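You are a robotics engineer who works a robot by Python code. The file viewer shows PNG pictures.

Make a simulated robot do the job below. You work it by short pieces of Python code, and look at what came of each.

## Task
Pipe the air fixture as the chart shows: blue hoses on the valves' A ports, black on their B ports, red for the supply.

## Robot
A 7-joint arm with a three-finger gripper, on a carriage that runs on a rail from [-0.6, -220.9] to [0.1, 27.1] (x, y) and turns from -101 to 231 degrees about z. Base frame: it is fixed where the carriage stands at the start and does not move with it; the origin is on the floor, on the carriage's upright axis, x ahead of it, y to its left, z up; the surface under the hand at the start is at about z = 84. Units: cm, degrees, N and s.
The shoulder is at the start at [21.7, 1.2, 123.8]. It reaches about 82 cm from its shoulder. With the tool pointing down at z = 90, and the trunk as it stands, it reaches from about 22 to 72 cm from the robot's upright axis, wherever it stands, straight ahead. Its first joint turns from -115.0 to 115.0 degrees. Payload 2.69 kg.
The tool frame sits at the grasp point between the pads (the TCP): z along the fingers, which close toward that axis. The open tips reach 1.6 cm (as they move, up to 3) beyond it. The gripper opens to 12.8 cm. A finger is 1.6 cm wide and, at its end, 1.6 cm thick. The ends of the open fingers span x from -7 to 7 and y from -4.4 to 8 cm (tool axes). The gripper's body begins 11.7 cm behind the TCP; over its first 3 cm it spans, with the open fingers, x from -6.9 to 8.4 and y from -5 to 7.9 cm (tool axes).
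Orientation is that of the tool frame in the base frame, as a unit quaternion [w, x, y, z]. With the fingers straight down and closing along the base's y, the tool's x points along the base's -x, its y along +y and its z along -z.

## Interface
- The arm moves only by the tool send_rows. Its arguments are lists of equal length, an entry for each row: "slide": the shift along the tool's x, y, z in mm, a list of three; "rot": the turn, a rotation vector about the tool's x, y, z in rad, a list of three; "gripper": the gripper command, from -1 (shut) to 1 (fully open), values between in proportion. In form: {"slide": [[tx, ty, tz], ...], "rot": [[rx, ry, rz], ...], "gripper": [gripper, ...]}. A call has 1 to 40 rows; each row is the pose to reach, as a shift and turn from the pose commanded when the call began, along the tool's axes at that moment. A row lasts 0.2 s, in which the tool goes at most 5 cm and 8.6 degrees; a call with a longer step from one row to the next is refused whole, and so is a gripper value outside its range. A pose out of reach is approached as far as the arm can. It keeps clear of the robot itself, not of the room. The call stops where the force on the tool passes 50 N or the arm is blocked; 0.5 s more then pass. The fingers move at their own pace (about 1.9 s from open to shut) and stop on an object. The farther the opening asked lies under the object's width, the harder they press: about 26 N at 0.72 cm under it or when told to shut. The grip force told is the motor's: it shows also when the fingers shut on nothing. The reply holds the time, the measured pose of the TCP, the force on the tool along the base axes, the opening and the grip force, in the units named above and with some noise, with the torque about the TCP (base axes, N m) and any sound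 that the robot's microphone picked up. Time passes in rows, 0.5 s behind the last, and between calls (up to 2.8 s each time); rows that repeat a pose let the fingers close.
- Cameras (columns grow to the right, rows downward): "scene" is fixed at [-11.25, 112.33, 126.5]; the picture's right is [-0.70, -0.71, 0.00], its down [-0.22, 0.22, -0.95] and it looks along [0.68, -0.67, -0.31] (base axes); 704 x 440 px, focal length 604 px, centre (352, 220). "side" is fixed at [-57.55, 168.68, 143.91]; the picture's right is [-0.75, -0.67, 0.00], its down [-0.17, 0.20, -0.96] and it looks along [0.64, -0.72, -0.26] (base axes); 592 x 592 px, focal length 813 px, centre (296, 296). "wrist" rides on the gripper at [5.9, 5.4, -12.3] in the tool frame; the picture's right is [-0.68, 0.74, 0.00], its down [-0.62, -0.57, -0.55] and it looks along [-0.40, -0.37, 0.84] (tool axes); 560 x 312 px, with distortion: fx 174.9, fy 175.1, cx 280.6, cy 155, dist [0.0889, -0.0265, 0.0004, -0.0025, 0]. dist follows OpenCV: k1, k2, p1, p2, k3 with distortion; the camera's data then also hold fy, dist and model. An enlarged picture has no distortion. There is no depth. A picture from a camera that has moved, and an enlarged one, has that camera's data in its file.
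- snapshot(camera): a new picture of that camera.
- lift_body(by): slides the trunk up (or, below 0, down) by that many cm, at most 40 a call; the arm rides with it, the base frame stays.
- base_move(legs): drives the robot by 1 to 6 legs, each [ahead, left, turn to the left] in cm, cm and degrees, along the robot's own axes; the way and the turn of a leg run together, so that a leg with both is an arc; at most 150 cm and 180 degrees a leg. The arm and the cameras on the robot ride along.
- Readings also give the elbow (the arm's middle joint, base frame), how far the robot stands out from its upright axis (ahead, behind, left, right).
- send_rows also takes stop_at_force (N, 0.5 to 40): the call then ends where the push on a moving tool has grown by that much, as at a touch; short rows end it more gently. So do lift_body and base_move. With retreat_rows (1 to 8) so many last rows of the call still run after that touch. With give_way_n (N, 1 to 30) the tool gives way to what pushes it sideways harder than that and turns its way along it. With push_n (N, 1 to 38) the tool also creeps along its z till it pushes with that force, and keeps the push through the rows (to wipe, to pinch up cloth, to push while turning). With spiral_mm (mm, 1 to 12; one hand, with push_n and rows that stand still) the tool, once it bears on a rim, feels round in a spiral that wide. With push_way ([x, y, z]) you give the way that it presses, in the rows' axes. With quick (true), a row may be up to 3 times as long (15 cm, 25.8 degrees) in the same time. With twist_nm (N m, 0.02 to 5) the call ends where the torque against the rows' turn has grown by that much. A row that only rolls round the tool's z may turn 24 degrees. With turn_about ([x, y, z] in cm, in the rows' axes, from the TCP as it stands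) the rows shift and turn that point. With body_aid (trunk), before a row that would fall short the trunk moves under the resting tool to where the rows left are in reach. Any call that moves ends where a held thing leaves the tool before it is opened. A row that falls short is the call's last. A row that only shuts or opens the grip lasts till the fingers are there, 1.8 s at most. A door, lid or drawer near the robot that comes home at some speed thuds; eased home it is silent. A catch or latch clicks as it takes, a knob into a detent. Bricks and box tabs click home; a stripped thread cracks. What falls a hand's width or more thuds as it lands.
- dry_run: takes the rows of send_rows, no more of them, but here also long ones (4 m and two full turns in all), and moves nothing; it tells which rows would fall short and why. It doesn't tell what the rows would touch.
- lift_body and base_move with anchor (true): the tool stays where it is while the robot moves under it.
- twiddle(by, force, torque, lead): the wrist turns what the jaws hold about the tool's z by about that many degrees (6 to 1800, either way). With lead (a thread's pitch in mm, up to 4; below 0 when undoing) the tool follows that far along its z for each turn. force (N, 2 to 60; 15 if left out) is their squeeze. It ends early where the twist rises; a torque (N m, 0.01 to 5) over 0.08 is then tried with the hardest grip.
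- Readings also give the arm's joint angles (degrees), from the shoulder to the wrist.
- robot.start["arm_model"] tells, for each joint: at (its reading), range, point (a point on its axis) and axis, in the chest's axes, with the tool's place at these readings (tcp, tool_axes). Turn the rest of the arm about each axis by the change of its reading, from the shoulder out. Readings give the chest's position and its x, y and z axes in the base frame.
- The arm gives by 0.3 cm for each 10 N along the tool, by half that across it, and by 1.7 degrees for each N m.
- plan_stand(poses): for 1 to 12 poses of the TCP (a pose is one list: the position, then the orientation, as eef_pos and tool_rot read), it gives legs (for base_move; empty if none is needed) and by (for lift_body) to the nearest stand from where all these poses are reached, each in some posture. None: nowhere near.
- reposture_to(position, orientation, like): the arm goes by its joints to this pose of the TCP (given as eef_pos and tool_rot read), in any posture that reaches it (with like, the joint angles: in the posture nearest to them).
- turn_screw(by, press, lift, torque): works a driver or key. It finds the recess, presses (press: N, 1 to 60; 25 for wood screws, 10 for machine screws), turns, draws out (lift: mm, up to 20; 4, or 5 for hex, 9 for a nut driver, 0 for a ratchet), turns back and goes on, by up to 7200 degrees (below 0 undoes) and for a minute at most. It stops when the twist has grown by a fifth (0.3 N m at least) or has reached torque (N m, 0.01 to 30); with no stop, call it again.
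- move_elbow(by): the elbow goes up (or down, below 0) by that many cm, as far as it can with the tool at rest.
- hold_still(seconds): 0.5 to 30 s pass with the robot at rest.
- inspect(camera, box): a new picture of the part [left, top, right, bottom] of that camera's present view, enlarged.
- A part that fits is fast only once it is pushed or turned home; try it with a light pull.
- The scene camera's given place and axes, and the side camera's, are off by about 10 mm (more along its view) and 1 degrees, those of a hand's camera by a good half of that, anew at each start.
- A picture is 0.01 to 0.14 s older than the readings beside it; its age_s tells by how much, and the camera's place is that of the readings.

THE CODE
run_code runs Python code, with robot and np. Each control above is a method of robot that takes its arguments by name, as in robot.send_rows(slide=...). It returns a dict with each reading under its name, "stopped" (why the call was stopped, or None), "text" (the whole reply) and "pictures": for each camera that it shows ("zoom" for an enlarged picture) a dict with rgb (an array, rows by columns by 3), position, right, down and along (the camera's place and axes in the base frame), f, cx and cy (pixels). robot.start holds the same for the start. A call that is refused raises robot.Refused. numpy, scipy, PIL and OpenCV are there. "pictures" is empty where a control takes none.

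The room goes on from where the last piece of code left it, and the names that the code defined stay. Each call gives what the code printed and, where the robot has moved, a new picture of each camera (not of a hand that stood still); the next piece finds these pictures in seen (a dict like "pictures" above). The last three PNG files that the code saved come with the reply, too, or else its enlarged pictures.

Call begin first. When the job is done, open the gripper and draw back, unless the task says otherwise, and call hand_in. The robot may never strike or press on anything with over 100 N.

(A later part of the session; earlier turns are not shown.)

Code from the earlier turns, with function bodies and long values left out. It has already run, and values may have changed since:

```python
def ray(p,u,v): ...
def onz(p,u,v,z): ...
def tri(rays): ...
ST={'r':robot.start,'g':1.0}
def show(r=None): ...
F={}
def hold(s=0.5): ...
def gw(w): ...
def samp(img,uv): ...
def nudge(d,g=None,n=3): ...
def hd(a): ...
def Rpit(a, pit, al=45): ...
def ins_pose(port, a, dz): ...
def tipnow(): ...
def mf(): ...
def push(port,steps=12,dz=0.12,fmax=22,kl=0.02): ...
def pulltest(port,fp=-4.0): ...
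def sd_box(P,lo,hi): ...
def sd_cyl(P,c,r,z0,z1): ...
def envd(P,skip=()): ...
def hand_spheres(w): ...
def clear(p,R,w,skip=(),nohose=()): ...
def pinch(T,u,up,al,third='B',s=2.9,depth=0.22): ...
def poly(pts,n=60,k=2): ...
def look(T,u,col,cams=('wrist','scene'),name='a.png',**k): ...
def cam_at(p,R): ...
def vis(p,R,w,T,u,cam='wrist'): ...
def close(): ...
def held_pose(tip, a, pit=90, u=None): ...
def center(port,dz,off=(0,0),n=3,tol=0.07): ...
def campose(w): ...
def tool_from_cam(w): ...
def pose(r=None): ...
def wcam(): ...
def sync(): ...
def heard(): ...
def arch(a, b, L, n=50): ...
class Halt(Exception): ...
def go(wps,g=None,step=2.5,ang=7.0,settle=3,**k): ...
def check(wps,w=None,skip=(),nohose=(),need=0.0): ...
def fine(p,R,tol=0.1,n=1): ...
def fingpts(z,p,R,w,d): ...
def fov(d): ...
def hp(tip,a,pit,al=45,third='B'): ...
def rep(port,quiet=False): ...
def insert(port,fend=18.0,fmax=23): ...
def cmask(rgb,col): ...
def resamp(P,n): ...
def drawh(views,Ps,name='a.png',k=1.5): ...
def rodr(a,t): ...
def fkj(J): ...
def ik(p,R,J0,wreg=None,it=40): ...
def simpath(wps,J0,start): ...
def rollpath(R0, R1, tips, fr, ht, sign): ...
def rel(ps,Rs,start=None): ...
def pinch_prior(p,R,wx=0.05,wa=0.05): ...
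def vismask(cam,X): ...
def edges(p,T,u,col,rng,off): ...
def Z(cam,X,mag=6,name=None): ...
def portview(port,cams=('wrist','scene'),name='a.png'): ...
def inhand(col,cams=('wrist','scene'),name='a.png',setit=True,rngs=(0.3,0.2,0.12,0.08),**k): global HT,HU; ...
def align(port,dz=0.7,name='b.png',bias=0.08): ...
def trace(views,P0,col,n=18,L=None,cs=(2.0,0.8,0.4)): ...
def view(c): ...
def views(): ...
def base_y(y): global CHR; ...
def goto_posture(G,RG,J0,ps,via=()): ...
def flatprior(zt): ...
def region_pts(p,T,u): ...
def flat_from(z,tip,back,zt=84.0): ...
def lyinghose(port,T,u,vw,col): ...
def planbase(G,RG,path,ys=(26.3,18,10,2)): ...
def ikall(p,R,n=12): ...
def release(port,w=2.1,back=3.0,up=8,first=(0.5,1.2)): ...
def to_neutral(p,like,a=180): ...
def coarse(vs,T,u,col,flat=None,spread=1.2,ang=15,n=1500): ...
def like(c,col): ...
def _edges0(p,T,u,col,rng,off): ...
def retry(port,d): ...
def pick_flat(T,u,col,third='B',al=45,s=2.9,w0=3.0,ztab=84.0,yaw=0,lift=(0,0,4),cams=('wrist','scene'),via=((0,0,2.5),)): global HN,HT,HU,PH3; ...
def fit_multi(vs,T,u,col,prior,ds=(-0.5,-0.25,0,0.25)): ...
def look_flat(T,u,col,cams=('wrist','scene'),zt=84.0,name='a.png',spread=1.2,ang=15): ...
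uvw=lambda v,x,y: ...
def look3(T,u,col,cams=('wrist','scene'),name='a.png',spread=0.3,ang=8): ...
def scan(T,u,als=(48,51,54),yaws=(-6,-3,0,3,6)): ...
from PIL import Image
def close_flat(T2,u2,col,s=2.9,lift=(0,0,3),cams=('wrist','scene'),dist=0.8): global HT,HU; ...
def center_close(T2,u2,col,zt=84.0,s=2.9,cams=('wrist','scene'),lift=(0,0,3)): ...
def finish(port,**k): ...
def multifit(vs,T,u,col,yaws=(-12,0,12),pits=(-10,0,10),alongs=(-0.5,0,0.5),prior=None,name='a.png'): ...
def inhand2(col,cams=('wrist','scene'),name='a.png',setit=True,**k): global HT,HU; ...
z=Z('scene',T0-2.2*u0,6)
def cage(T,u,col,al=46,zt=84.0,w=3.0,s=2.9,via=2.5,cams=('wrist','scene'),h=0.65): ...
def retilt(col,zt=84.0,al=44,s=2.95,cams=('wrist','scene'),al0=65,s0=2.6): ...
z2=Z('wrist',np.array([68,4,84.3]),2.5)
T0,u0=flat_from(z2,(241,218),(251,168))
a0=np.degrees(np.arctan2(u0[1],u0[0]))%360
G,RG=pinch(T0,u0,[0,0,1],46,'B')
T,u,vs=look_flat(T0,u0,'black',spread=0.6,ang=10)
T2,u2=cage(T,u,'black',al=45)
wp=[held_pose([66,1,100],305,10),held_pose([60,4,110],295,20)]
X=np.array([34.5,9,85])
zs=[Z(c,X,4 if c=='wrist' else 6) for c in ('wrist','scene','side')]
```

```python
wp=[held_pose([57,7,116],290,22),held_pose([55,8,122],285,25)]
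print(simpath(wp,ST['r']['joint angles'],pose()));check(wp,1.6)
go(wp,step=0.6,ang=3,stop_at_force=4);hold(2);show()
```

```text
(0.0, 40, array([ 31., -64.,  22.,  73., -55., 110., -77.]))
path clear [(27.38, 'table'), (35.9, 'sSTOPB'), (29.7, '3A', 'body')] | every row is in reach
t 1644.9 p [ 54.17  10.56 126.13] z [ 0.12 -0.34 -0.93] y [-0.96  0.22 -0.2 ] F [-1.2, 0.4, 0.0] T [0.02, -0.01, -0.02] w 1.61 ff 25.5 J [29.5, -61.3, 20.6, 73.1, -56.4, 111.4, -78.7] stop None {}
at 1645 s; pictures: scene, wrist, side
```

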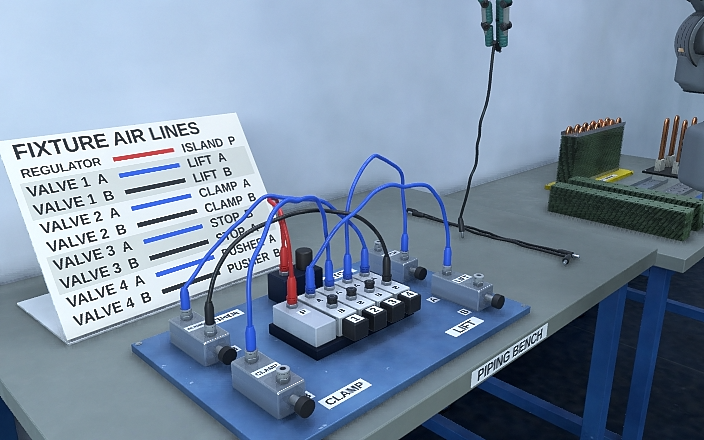

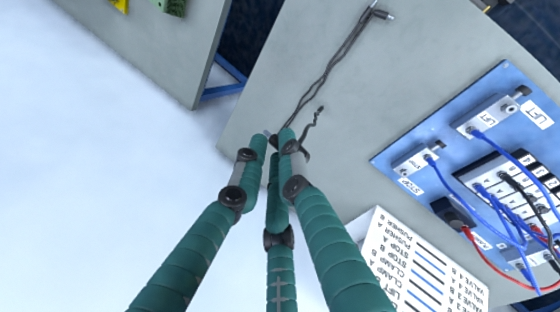

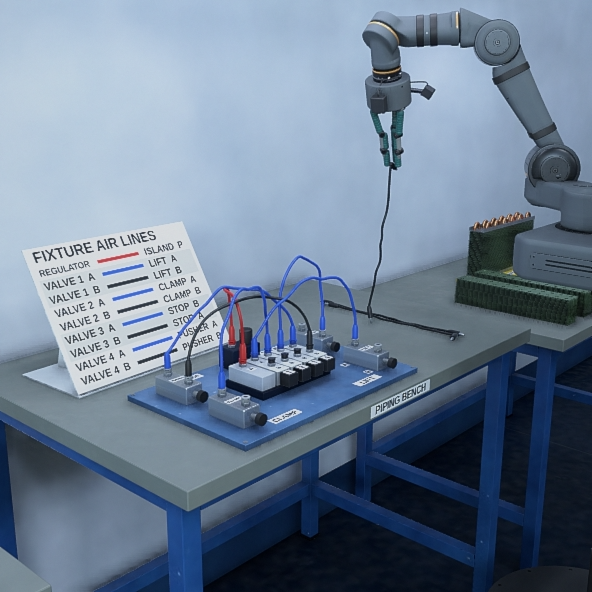

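```python
def uv_(az,dn): return hd(az)*np.cos(np.radians(dn))+[0,0,-np.sin(np.radians(dn))]
wp=[held_pose([54,10,121],240,u=uv_(230,40)),held_pose([58,19,119],220,u=uv_(178,50)),held_pose([61,29,115],215,u=uv_(145,55))]
wp2=[held_pose([60,31,109],220,u=uv_(140,60)),held_pose([58,36,100],232,u=uv_(140,78)),held_pose(F['STOPA']+[0,0,1.8],238),held_pose(F['STOPA']-[0,0,2],238)]
print(simpath(wp,ST['r']['joint angles'],pose()),simpath(wp+wp2,ST['r']['joint angles'],pose()));check(wp+wp2,1.6,need=-1)
go(wp,step=1.0,ang=4,stop_at_force=5);hold(2);show();vw=views()
inhand2('black',yaws=(0,),pits=(0,5))
```

```text
(0.0, 30, array([ 61., -77.,  40.,  75.,  35.,  58., -22.])) (0.0, 10, array([  89., -125.,   81.,   54.,   78.,   16.,  -71.]))
path clear [(0.07, 'STOP'), (7.6, 'sLIFTA'), (1.9, '3A', 'finger')] | every row is in reach
t 1657.6 p [ 60.99  25.91 119.03] z [ 0.19  0.68 -0.71] y [0.02 0.72 0.69] F [-0.1, -0.5, -0.3] T [0.0, 0.01, 0.04] w 1.61 ff 26.0 J [68.7, -85.3, 44.4, 63.8, 29.9, 63.4, -16.8] stop None {}
61 [ 60.76  28.87 114.92] [-0.47  0.33 -0.82] {'inl': [25, 36], 'off': [[0.01, 0.01]]} pinch frame [-0.   -0.81  2.78] [-0.01  0.7   0.71]
54 [ 60.76  28.77 114.88] [-0.47  0.29 -0.83] {'inl': [20, 34], 'off': [[-0.02, -0.02]]} pinch frame [-0.   -0.81  2.79] [0.02 0.72 0.7 ]
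angle 44.8 moved [ 0.03 -0.01 -0.03]
at 1660 s; pictures: scene, wrist, side, a.png
```

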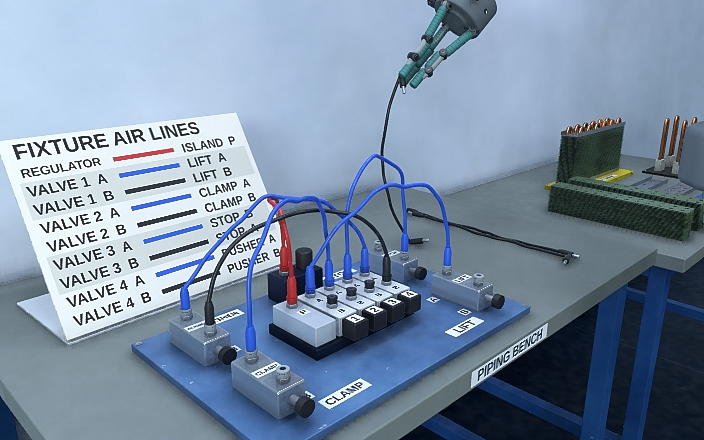

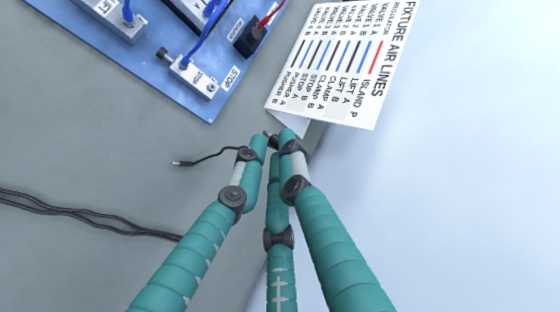

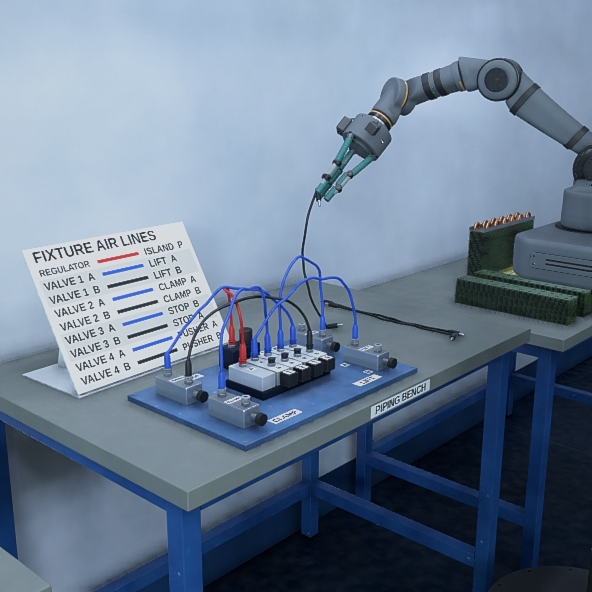

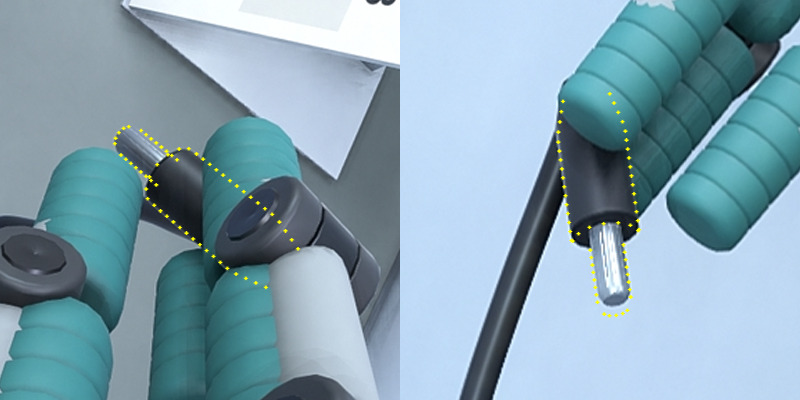

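```python
T,u=tipnow()
za=Z('scene',T-4*u+[0,0,-3],4);zb=Z('side',T-4*u+[0,0,-3],5);zc=Z('wrist',np.array([66,20,88.]),2.5)
Image.fromarray(za['rgb']).save('a.png');Image.fromarray(zb['rgb']).save('b.png');Image.fromarray(zc['rgb']).resize((1120,624),Image.BICUBIC).save('c.png')
print(onz(vw[0],172,163,84.6),onz(vw[0],192,163.5,84.6))
```

```text
[59.88 20.84 84.6 ] [63.37 22.59 84.6 ]
at 1660 s; pictures: a.png, b.png, c.png
```

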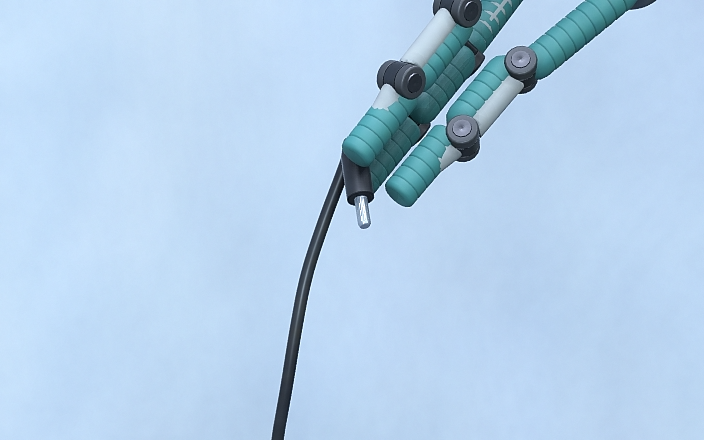

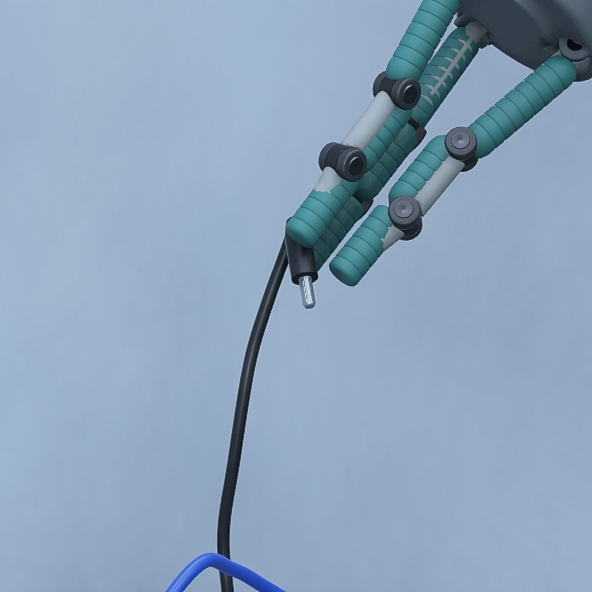

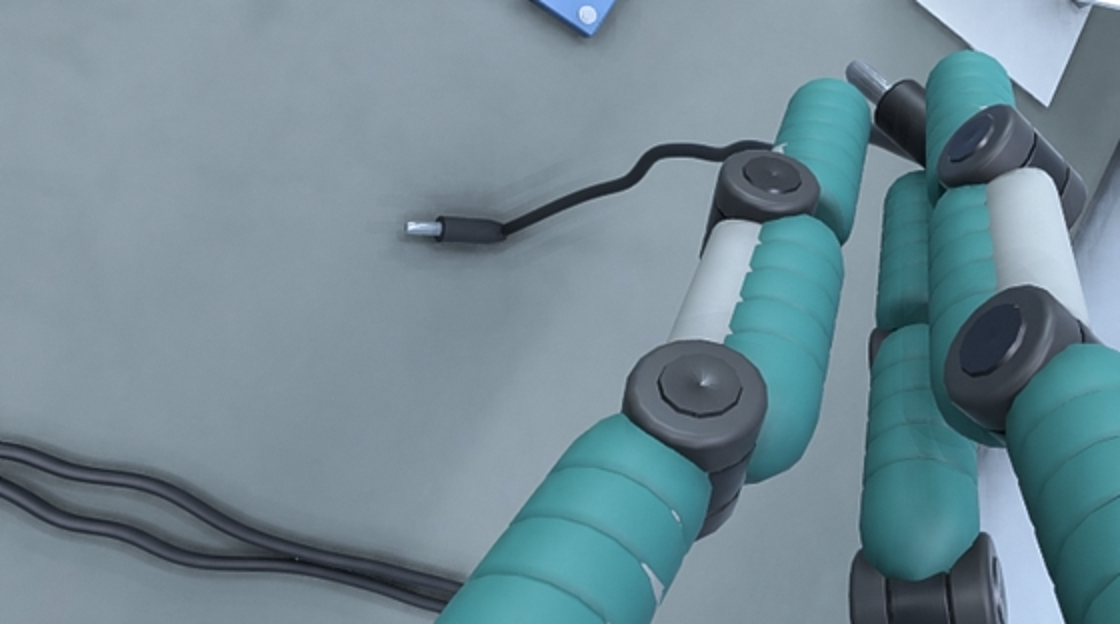

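```python
sync();wp2=[held_pose([60,32,109],222,u=uv_(140,65)),held_pose([58.5,37,100],234,u=uv_(140,82)),held_pose(F['STOPA']+[0,0,4.5],240)]
check(wp2,1.6);go(wp2,step=0.8,ang=3,stop_at_force=5);hold(1);show();vw=views()
Image.fromarray(vw[0]['rgb']).resize((1120,624)).save('b.png');inhand2('black',setit=False,yaws=(0,),pits=(0,5))
```

```text
path clear [(4.71, 'sSTOPB'), (13.2, 'sLIFTA'), (2.6, '3A', 'finger')] | every row is in reach
t 1671.0 p [55.83 36.84 99.31] z [ 0.36  0.6  -0.71] y [-0.57  0.75  0.34] F [0.2, -0.1, -0.6] T [-0.01, 0.01, 0.01] w 1.61 ff 25.7 J [90.7, -125.1, 70.3, 58.7, 57.1, 21.6, -55.0] stop None {}
77 [57.24 38.87 94.97] [ 0.   -0.01 -1.  ] {'inl': [29, 48], 'off': [[0.05, 0.02]]} pinch frame [-0.02 -0.81  2.72] [-0.01  0.71  0.7 ]
76 [57.24 38.87 94.97] [ 0.   -0.01 -1.  ] {'inl': [28, 48], 'off': [[0.05, 0.02]]} pinch frame [-0.02 -0.81  2.72] [-0.01  0.71  0.7 ]
angle 45.2 moved [ 0.02  0.   -0.08]
at 1671 s; pictures: scene, wrist, side, b.png, a.png
```

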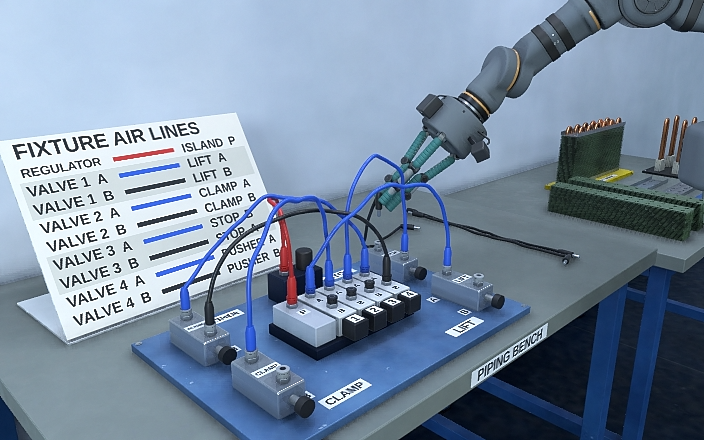

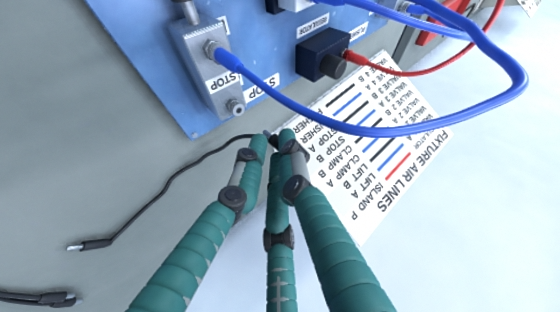

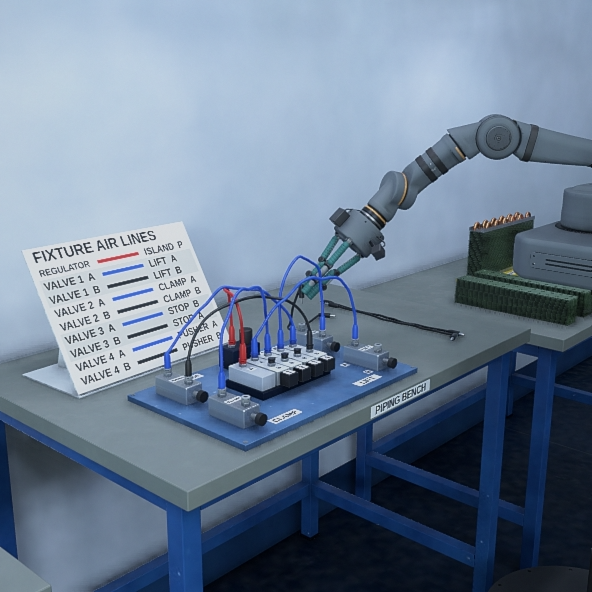

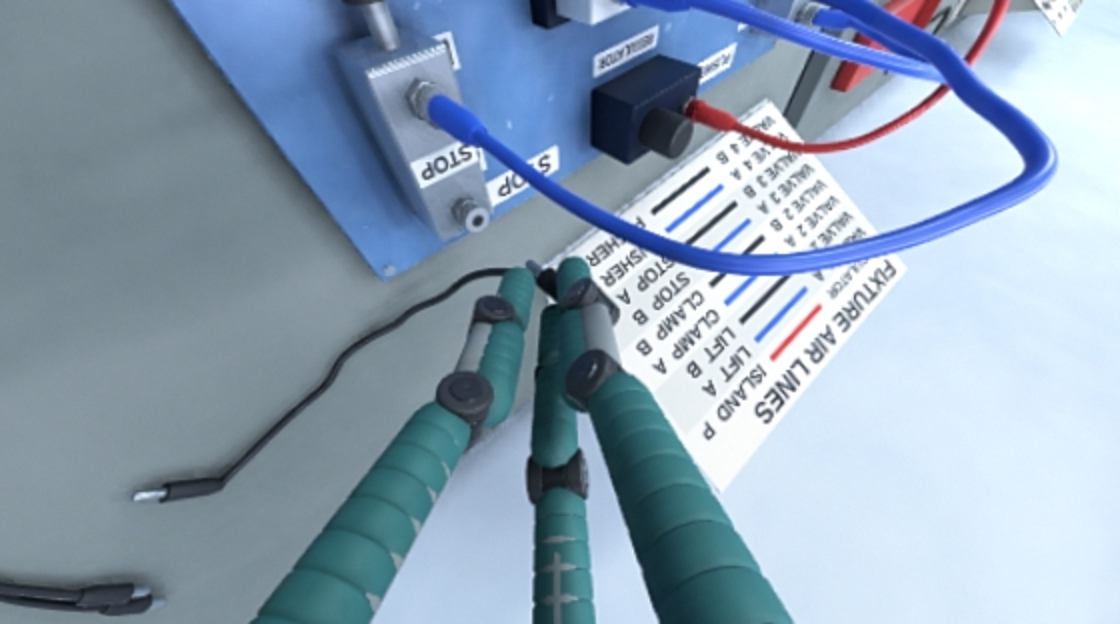

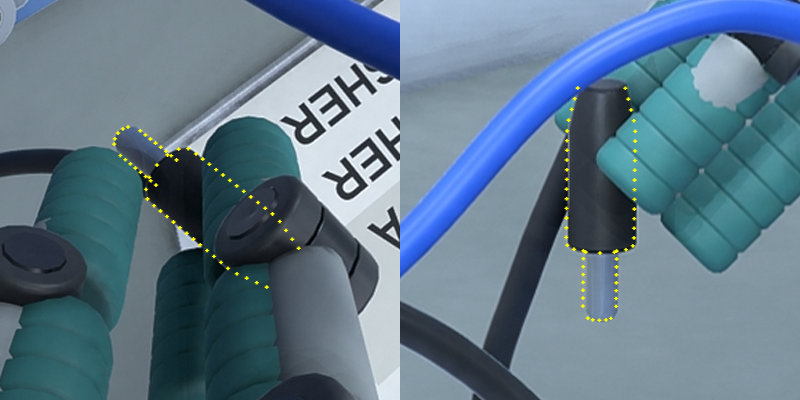

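```python
ST['r']=robot.move_elbow(by=5);hold();sync();show()
wp=[held_pose(F['STOPA']+[0,0,1.7],240)];check(wp+[held_pose(F['STOPA']-[0,0,2],240)],1.6,need=-1)
go(wp,step=0.5,ang=3,stop_at_force=5);hold();show()
align('STOPA');snap=insert('STOPA');_=portview('STOPA')
```

```text
t 1672.9 p [55.82 36.82 99.28] z [ 0.36  0.6  -0.71] y [-0.57  0.75  0.34] F [0.1, 0.2, -0.6] T [-0.02, 0.02, 0.01] w 1.61 ff 26.0 J [71.9, -109.3, 61.6, 80.7, 104.1, 17.7, -99.9] stop None {}
path clear [(0.05, 'STOP'), (8.0, 'sLIFTA'), (2.0, '3A', 'finger')] | every row is in reach
t 1675.5 p [55.77 36.76 96.4 ] z [ 0.36  0.6  -0.71] y [-0.57  0.75  0.34] F [-0.1, 0.6, 0.0] T [-0.03, 0.02, 0.01] w 1.61 ff 26.0 J [75.1, -112.2, 67.1, 75.8, 106.0, 18.2, -102.2] stop None {}
hole off [-0.07  0.01  0.  ] 73.9 True correct by [-0.01 -0.08  0.  ] dz 0.64
  d 0.35 xy 0.05 0.01 F -0.1 0.2 0.6 w 1.61  
  d 0.38 xy 0.09 0.00 F -0.2 -0.3 3.5 w 1.61  
  d 0.47 xy 0.05 -0.03 F -0.3 -1.1 4.6 w 1.61  
  d 0.82 xy -0.03 -0.03 F -1.4 0.3 4.6 w 1.61  
  d 0.76 xy -0.03 0.07 F -1.3 -0.9 5.8 w 1.61  
  d 0.78 xy 0.06 0.13 F -0.1 -0.4 6.6 w 1.61  
  d 0.92 xy -0.09 0.11 F -0.1 -0.7 10.0 w 1.61  
  d 1.01 xy 0.12 0.02 F -0.6 -0.8 12.1 w 1.61  
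  d 1.04 xy 0.14 0.03 F -1.3 -1.5 13.7 w 1.61  
  d 1.05 xy 0.12 0.05 F -0.4 -0.3 14.0 w 1.61  
  d 1.08 xy 0.13 0.05 F -0.4 -0.6 14.8 w 1.61  
  d 1.41 xy 0.12 0.08 F -0.2 0.2 12.7 w 1.61 ['heard: snap'] 
  d 1.41 xy 0.12 0.09 F -0.4 -0.5 14.6 w 1.61  
  d 1.41 xy 0.13 0.10 F -0.9 -0.9 17.6 w 1.61  
  d 1.42 xy 0.12 0.11 F -0.8 -1.5 19.5 w 1.61  
  d 1.50 xy 0.04 0.05 F -0.8 -1.5 19.5 w 1.61  
SNAP True
tip-port [ 0.04  0.05 -1.5 ] u [ 0.02  0.03 -1.  ]
at 1696 s; pictures: scene, wrist, side, b.png, a.png
```

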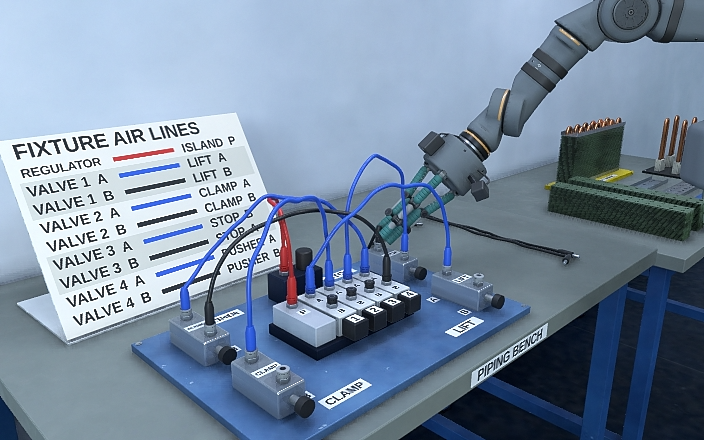

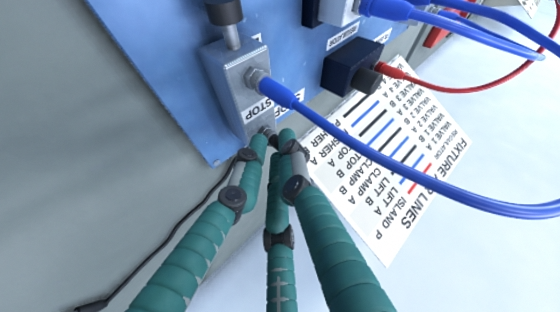

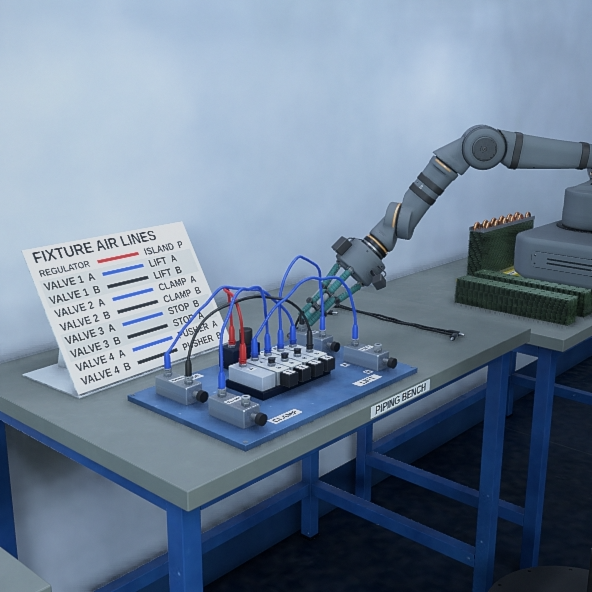

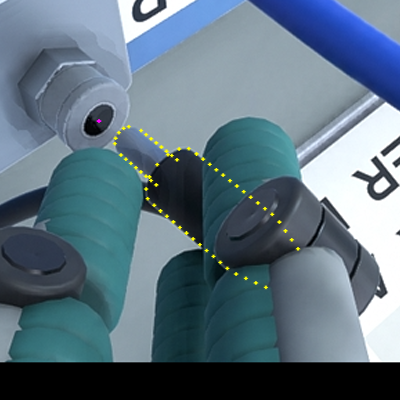

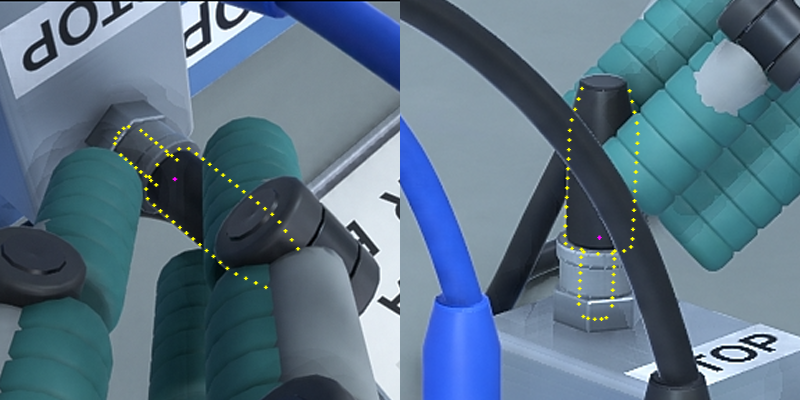

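```python
if finish('STOPA',back=4):
    wp=[hp([60,22,102],245,55),hp([63,12,98],245,35)]
    print(simpath(wp,ST['r']['joint angles'],pose()));check(wp,3.0)
    go(wp,g=gw(3.0),step=2,ang=5,stop_at_force=6);hold();vw=views();show()
    Image.fromarray(vw[0]['rgb']).resize((1120,624)).save('b.png')
```

```text
d 1.42 xy 0.12 0.10 F -0.2 0.0 14.8 w 1.61  
  d 1.41 xy 0.11 0.09 F 0.7 0.7 7.8 w 1.61  
  d 1.41 xy 0.08 0.06 F 2.7 2.4 1.2 w 1.61  
  d 1.41 xy 0.08 0.04 F 2.1 1.5 -0.1 w 1.61  
  d 1.42 xy 0.06 0.03 F 2.0 2.2 -3.3 w 1.61  
  d 1.52 xy 0.08 0.04 F -0.0 0.3 -6.3 w 1.61  
path clear [(0.94, 'fSTOPA'), (9.0, 'sLIFTA'), (1.9, '3A', 'finger')] | every row is in reach
t 1709.6 p [ 52.94  31.86 104.75] z [ 0.36  0.6  -0.71] y [-0.57  0.75  0.34] F [0.2, -0.5, -0.4] T [0.06, -0.02, 0.0] w 2.09 ff 0.0 J [81.9, -114.7, 49.6, 92.2, 95.7, 20.9, -96.2] stop None {}
(0.02, 33, array([  1., -14.,  51.,  75., -29.,  71., -36.]))
path clear [(10.46, 'sSTOPB'), (21.4, 'sLIFTA'), (5.7, '3A', 'finger')] | every row is in reach
t 1719.8 p [ 63.92  13.95 102.37] z [-0.07 -0.16 -0.99] y [-0.58  0.81 -0.09] F [0.4, 0.1, -0.3] T [0.01, 0.0, -0.01] w 2.98 ff 0.0 J [3.3, -17.1, 50.9, 73.3, -29.1, 73.5, -36.8] stop None {}
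at 1720 s; pictures: scene, wrist, side, b.png
```

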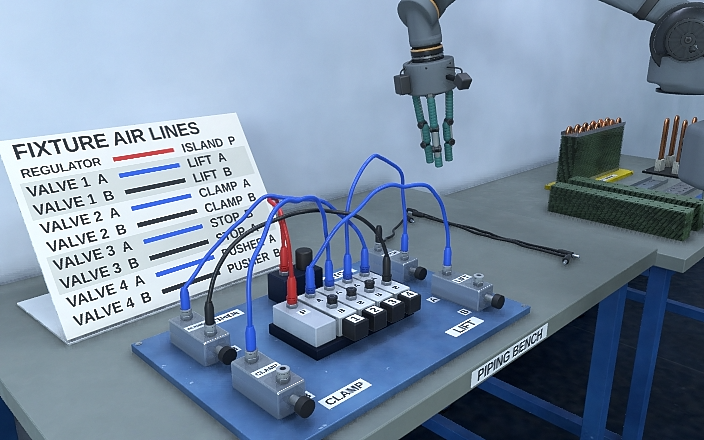

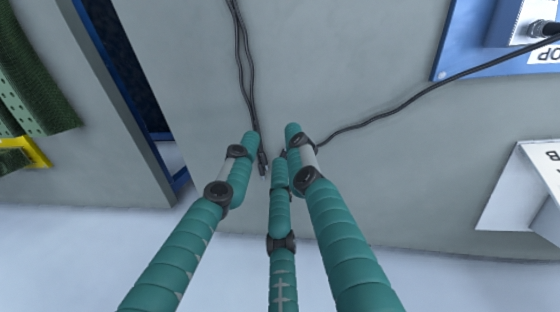

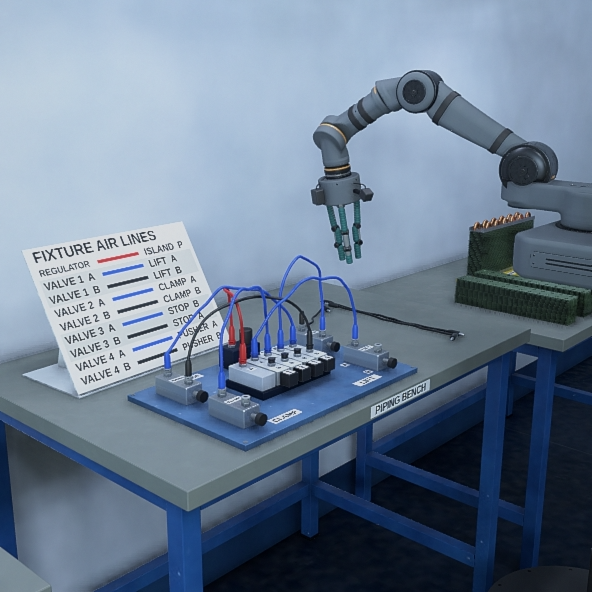

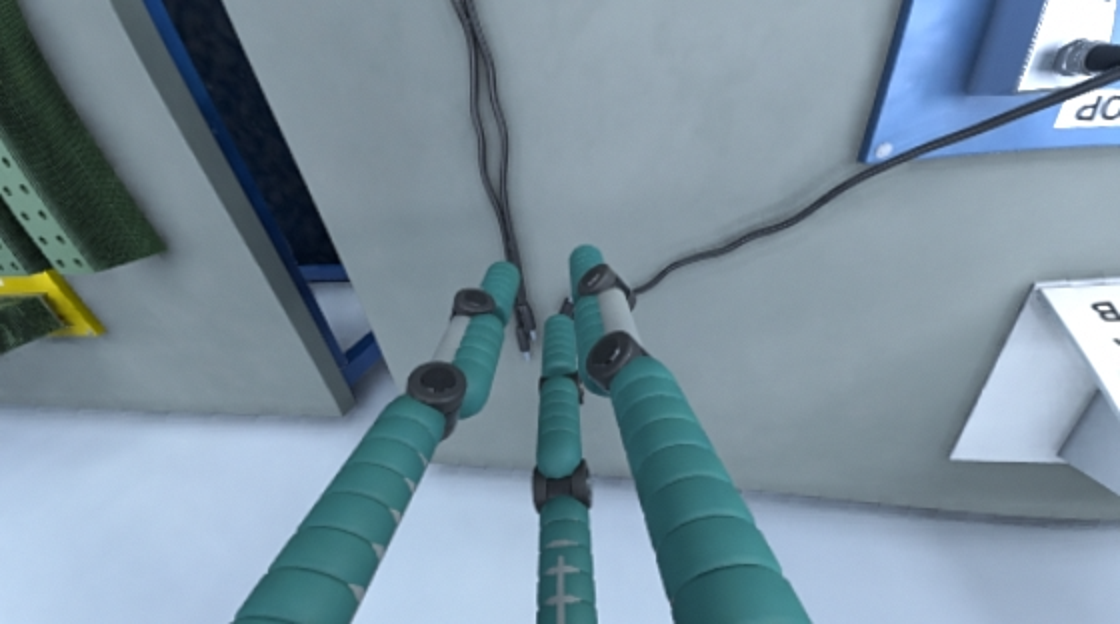

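```python
X=onz(vw[0],286,152,84.6);print(X)
wp=[hp(X+[3,-3,10],275,28)];print(simpath(wp,ST['r']['joint angles'],pose()));check(wp,3.0)
go(wp,step=2,ang=5,stop_at_force=6);hold();vw=views()
z=Z('wrist',X,3);Image.fromarray(z['rgb']).resize((1120,624),Image.BICUBIC).save('a.png');z2=Z('scene',X,6);Image.fromarray(z2['rgb']).save('b.png')
```

```text
[72.55 11.7  84.6 ]
(1.49, 14, array([ -6.,  -4.,  78.,  26., -44.,  91., -77.]))
path clear [(11.47, 'table'), (18.8, 'wall'), (24.9, '3A', 'body')] | would fall short: row 2 (row 2: the arm is stretched; short by 2.3 cm and 5.0 degrees; no clear posture reaches the last pose from here; it does with the tool turned by [-6.0, -13.0, 4.0] degrees about the base axes; with body_aid the robot looks for a place from which the rows are in reach)
Traceback (most recent call last):
  File "code198", line 3, in <module>
    wp=[hp(X+[3,-3,10],275,28)];print(simpath(wp,ST['r']['joint angles'],pose()));check(wp,3.0)
                                                                                  ~~~~~^^^^^^^^
  File "code54", line 23, in check
    if not t.startswith('every row') or out[0][0]<need or out[1][0]<0.5: raise Halt('check failed')
                                                                         ^^^^^^^^^^^^^^^^^^^^^^^^^^
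Halt: check failed
at 1720 s; pictures: scene, wrist, side
```

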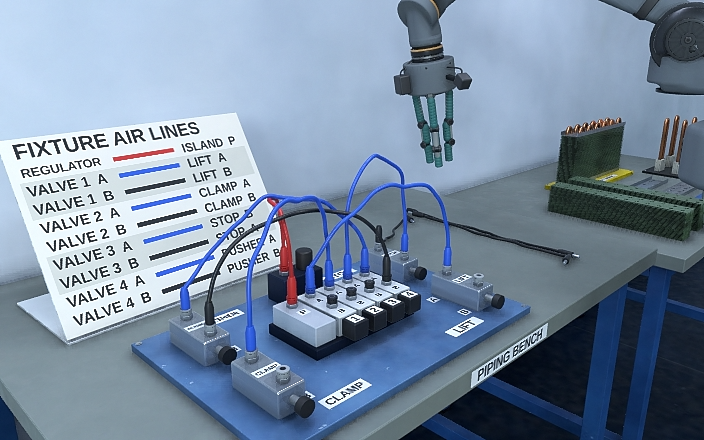

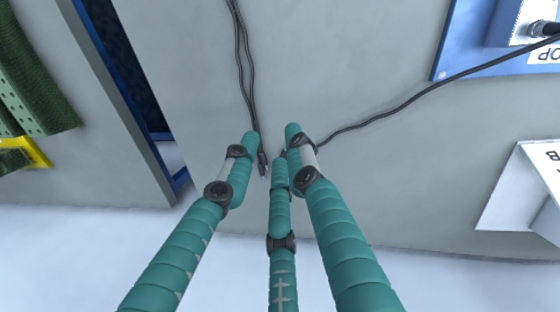

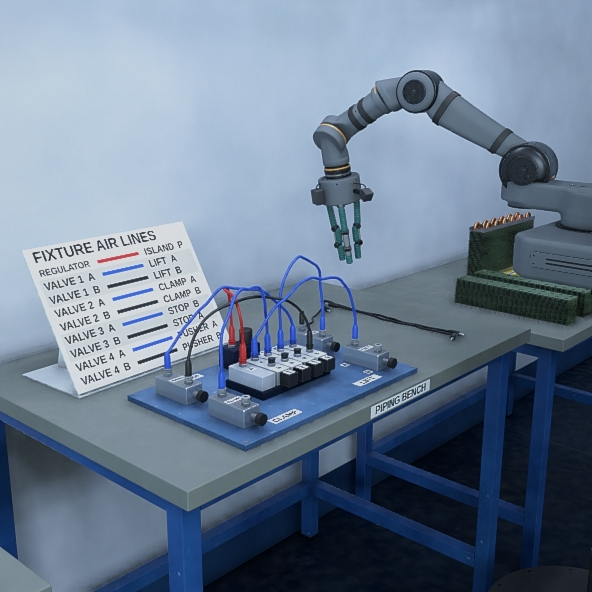

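```python
wp=[hp(X+[0,-3,8],300,12)];print(simpath(wp,ST['r']['joint angles'],pose()));check(wp,3.0)
go(wp,step=2,ang=5,stop_at_force=6);hold();vw=views()
z=Z('wrist',X,3);Image.fromarray(z['rgb']).resize((1120,624),Image.BICUBIC).save('a.png');z2=Z('scene',X,6);Image.fromarray(z2['rgb']).save('b.png')
```

```text
(0.0, 69, array([  2., -25.,  64.,  76., -62.,  54., -45.]))
path clear [(8.48, 'table'), (18.2, 'table'), (19.4, '3A', 'body')] | every row is in reach
at 1725 s; pictures: scene, wrist, side, a.png, b.png
```

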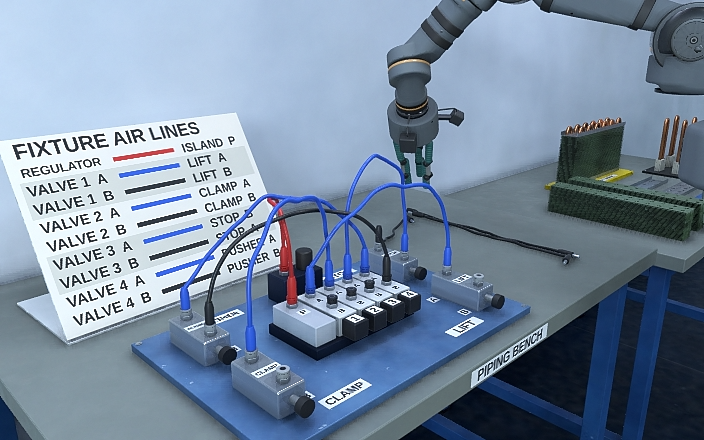

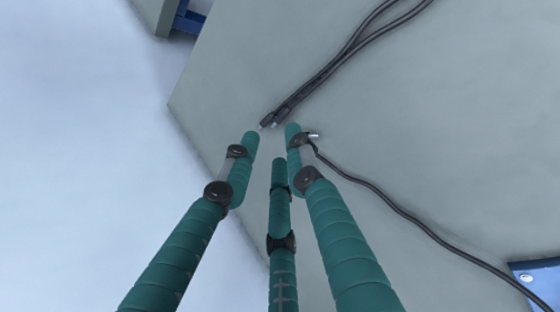

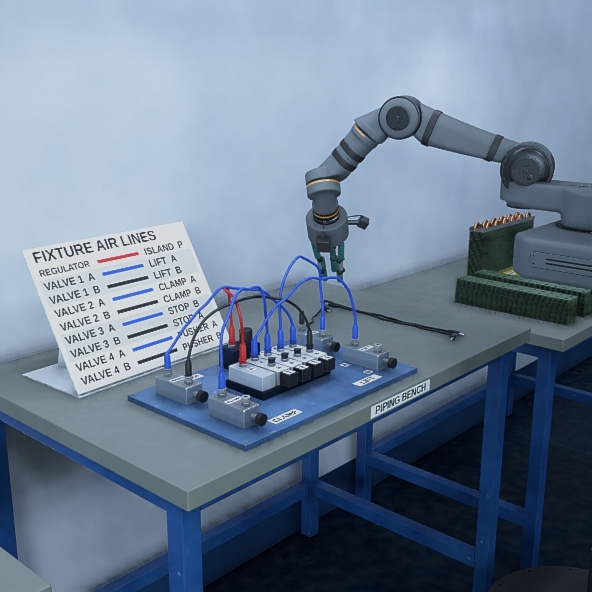

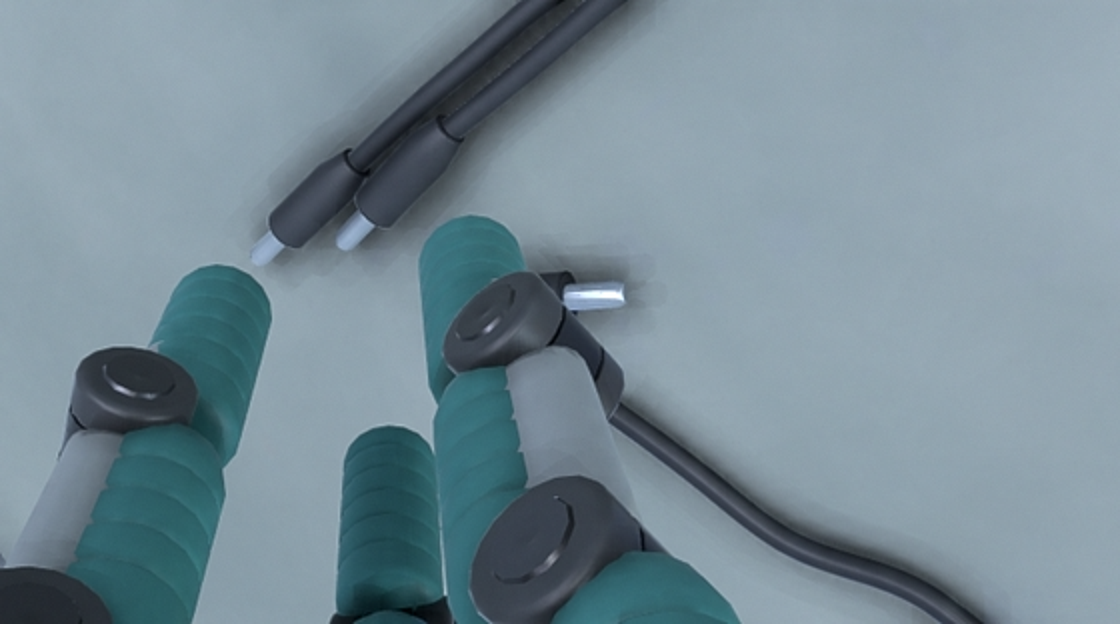

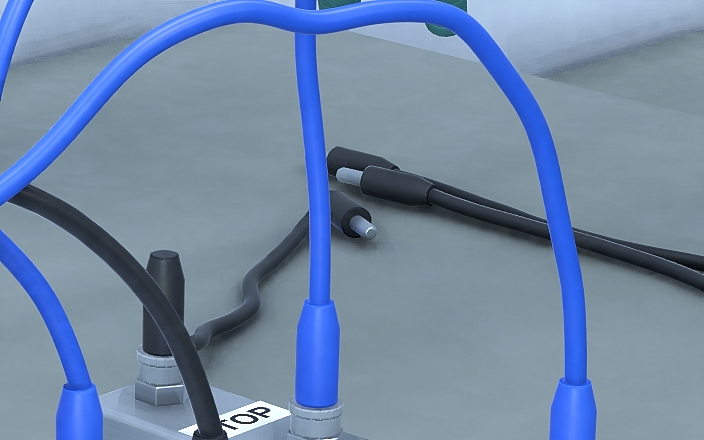

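```python
wp=[hp([60,10,100],250,35),hp([45,8,100],190,35),hp([33,11,95],150,25)];print(simpath(wp,ST['r']['joint angles'],pose()));check(wp,3.0)
go(wp,step=2.5,ang=7,stop_at_force=6);hold();vw=views();show()
X=np.array([35,9,84.6]);z=Z('wrist',X,3);Image.fromarray(z['rgb']).resize((1120,624),Image.BICUBIC).save('a.png');z2=Z('scene',X,6);Image.fromarray(z2['rgb']).save('b.png')
```

```text
(0.01, 1, array([ 15., -17.,  31., 146.,  23.,  26.,  27.]))
path clear [(9.13, 'table'), (19.1, 'sSTOPA'), (19.5, '3A', 'body')] | every row is in reach
t 1742.9 p [35.5   9.51 98.89] z [-0.3   0.17 -0.94] y [ 0.84  0.52 -0.17] F [0.9, -1.1, 0.0] T [0.0, -0.01, 0.01] w 2.98 ff 0.1 J [12.5, -12.7, 29.4, 145.8, 17.7, 28.2, 29.0] stop None {}
at 1743 s; pictures: scene, wrist, side, a.png, b.png
```

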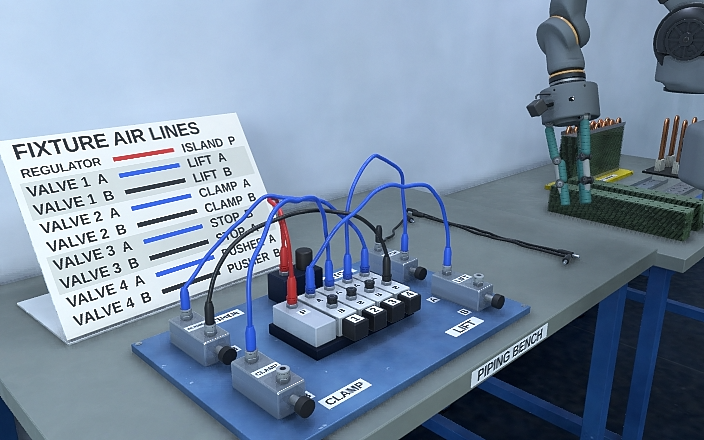

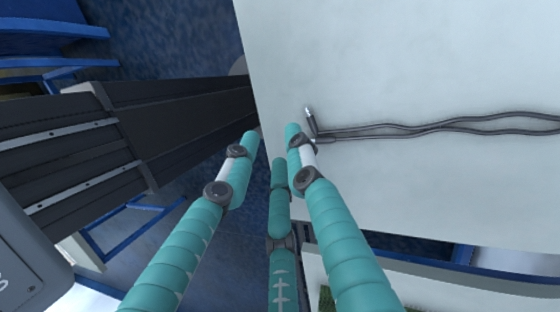

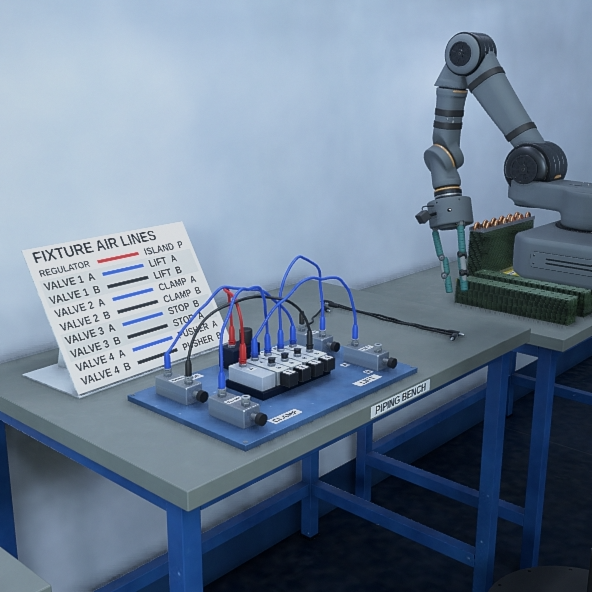

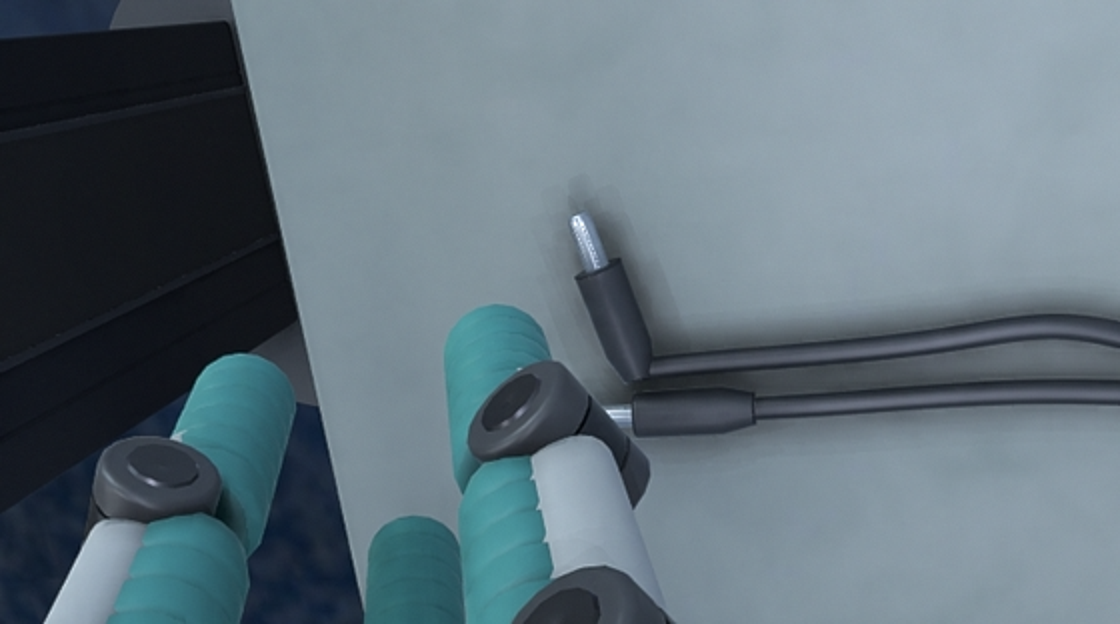

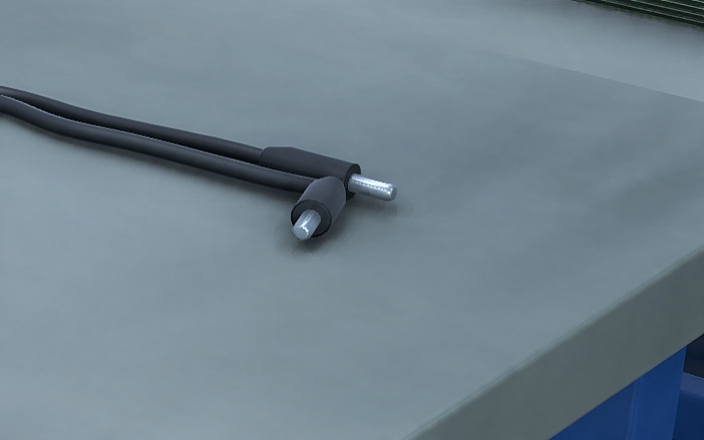

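```python
T0,u0=flat_from(z,(290,107),(321,188));print(T0,u0);a0=np.degrees(np.arctan2(u0[1],u0[0]))%360;print(a0)
Xc=onz(vw[0],440,127,84.4);print(Xc);za=Z('wrist',Xc,3);Image.fromarray(za['rgb']).resize((1120,624),Image.BICUBIC).save('a.png')
zb=Z('scene',Xc+[5,0,0],4);Image.fromarray(zb['rgb']).save('b.png')
for nm,ps,pd in (('low near-left top',(549,184),(456,275)),('low right top',(693,214),(578,298)),('upright top left',(561,131),(470,225)),('upright top right',(622,120),(531,213))):
    print(nm,tri([ray(vw[1],*ps),ray(vw[2],*pd)]))
for ps in ((549,211),(686,240),(561,178)): print(onz(vw[1],*ps,84.0))
```

```text
len 4.4
[35.66 11.29 84.6 ] [-0.26  0.97  0.  ]
105.04268096520175
[51.46  6.85 84.4 ]
low near-left top (array([ 70.8 , -48.9 ,  82.92]), [0.367, 0.367])
low right top (array([ 32.53, -51.87,  81.85]), [0.546, 0.546])
upright top left (array([ 82.65, -76.44,  93.74]), [0.239, 0.239])
upright top right (array([  74.68, -105.29,   95.28]), [0.234, 0.234])
[ 55.1  -19.43  84.  ]
[ 24.74 -21.01  84.  ]
[ 69.16 -52.66  84.  ]
at 1743 s; pictures: a.png, b.png
```

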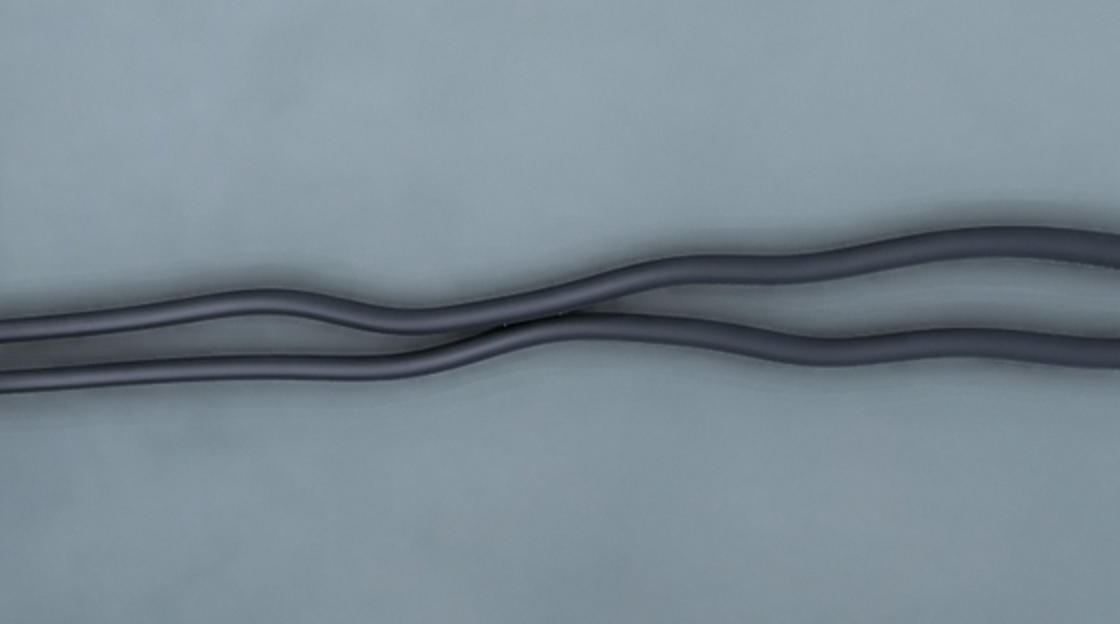

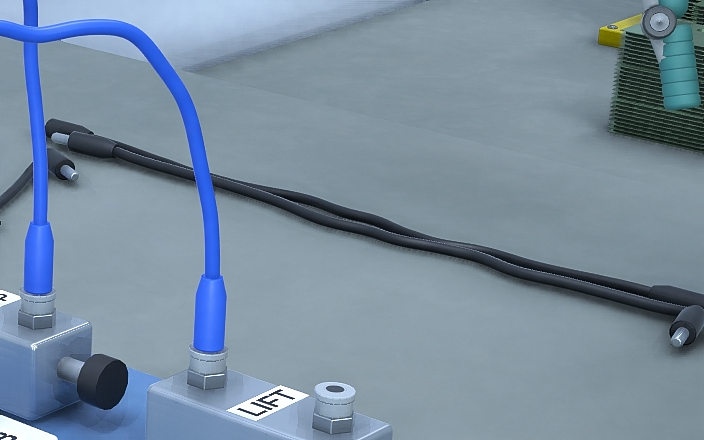

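```python
G,RG=pinch(T0,u0,[0,0,1],46,'B')
path=[hp([38,14,105],115,10),hp([38,25,118],140,25),hp([35,50,112],165,55),hp([37,58,97],175,90),hp(F['2B']+[0,0,2],175,90),hp(F['2B']-[0,0,2],175,90)]
_=planbase(G,RG,path,ys=(24,18))
for a in (160,170,180,190): print(a,clear(*hp(F['2B']-[0,0,1.4],a,90,47),2.1,skip=('2B',)))
```

```text
24 [ 52. -10.  75.  98.  14.  58.  19.] (0.01, 2, array([ 11., -99.,  66.,  95., -85.,  57., 170.]))
24 [ 87. -56.  79.  81.  16.  70.  27.] (0.0, 8, array([  34., -119.,   73.,   73.,  -78.,   64.,  149.]))
18 [ 46.  -9.  73. 110.  27.  49.  15.] (0.0, 1, array([-12., -75.,  66.,  96., -85.,  57., 171.]))
18 [ 90. -68.  77.  88.  26.  63.  28.] (0.0, 19, array([  19., -107.,   77.,   62.,  -74.,   70.,  141.]))
160 ((0.33, 'f2B'), (10.5, 'sCLAMPA'), (3.4, '2A', 'finger'))
170 ((0.33, 'f2B'), (11.9, 'sol'), (3.7, '2A', 'finger'))
180 ((0.33, 'f2B'), (12.1, 'sol'), (3.9, '2A', 'finger'))
190 ((0.33, 'f2B'), (11.9, 'sol'), (3.5, '4B', 'finger'))
at 1743 s; pictures: none, as the robot has not moved
```

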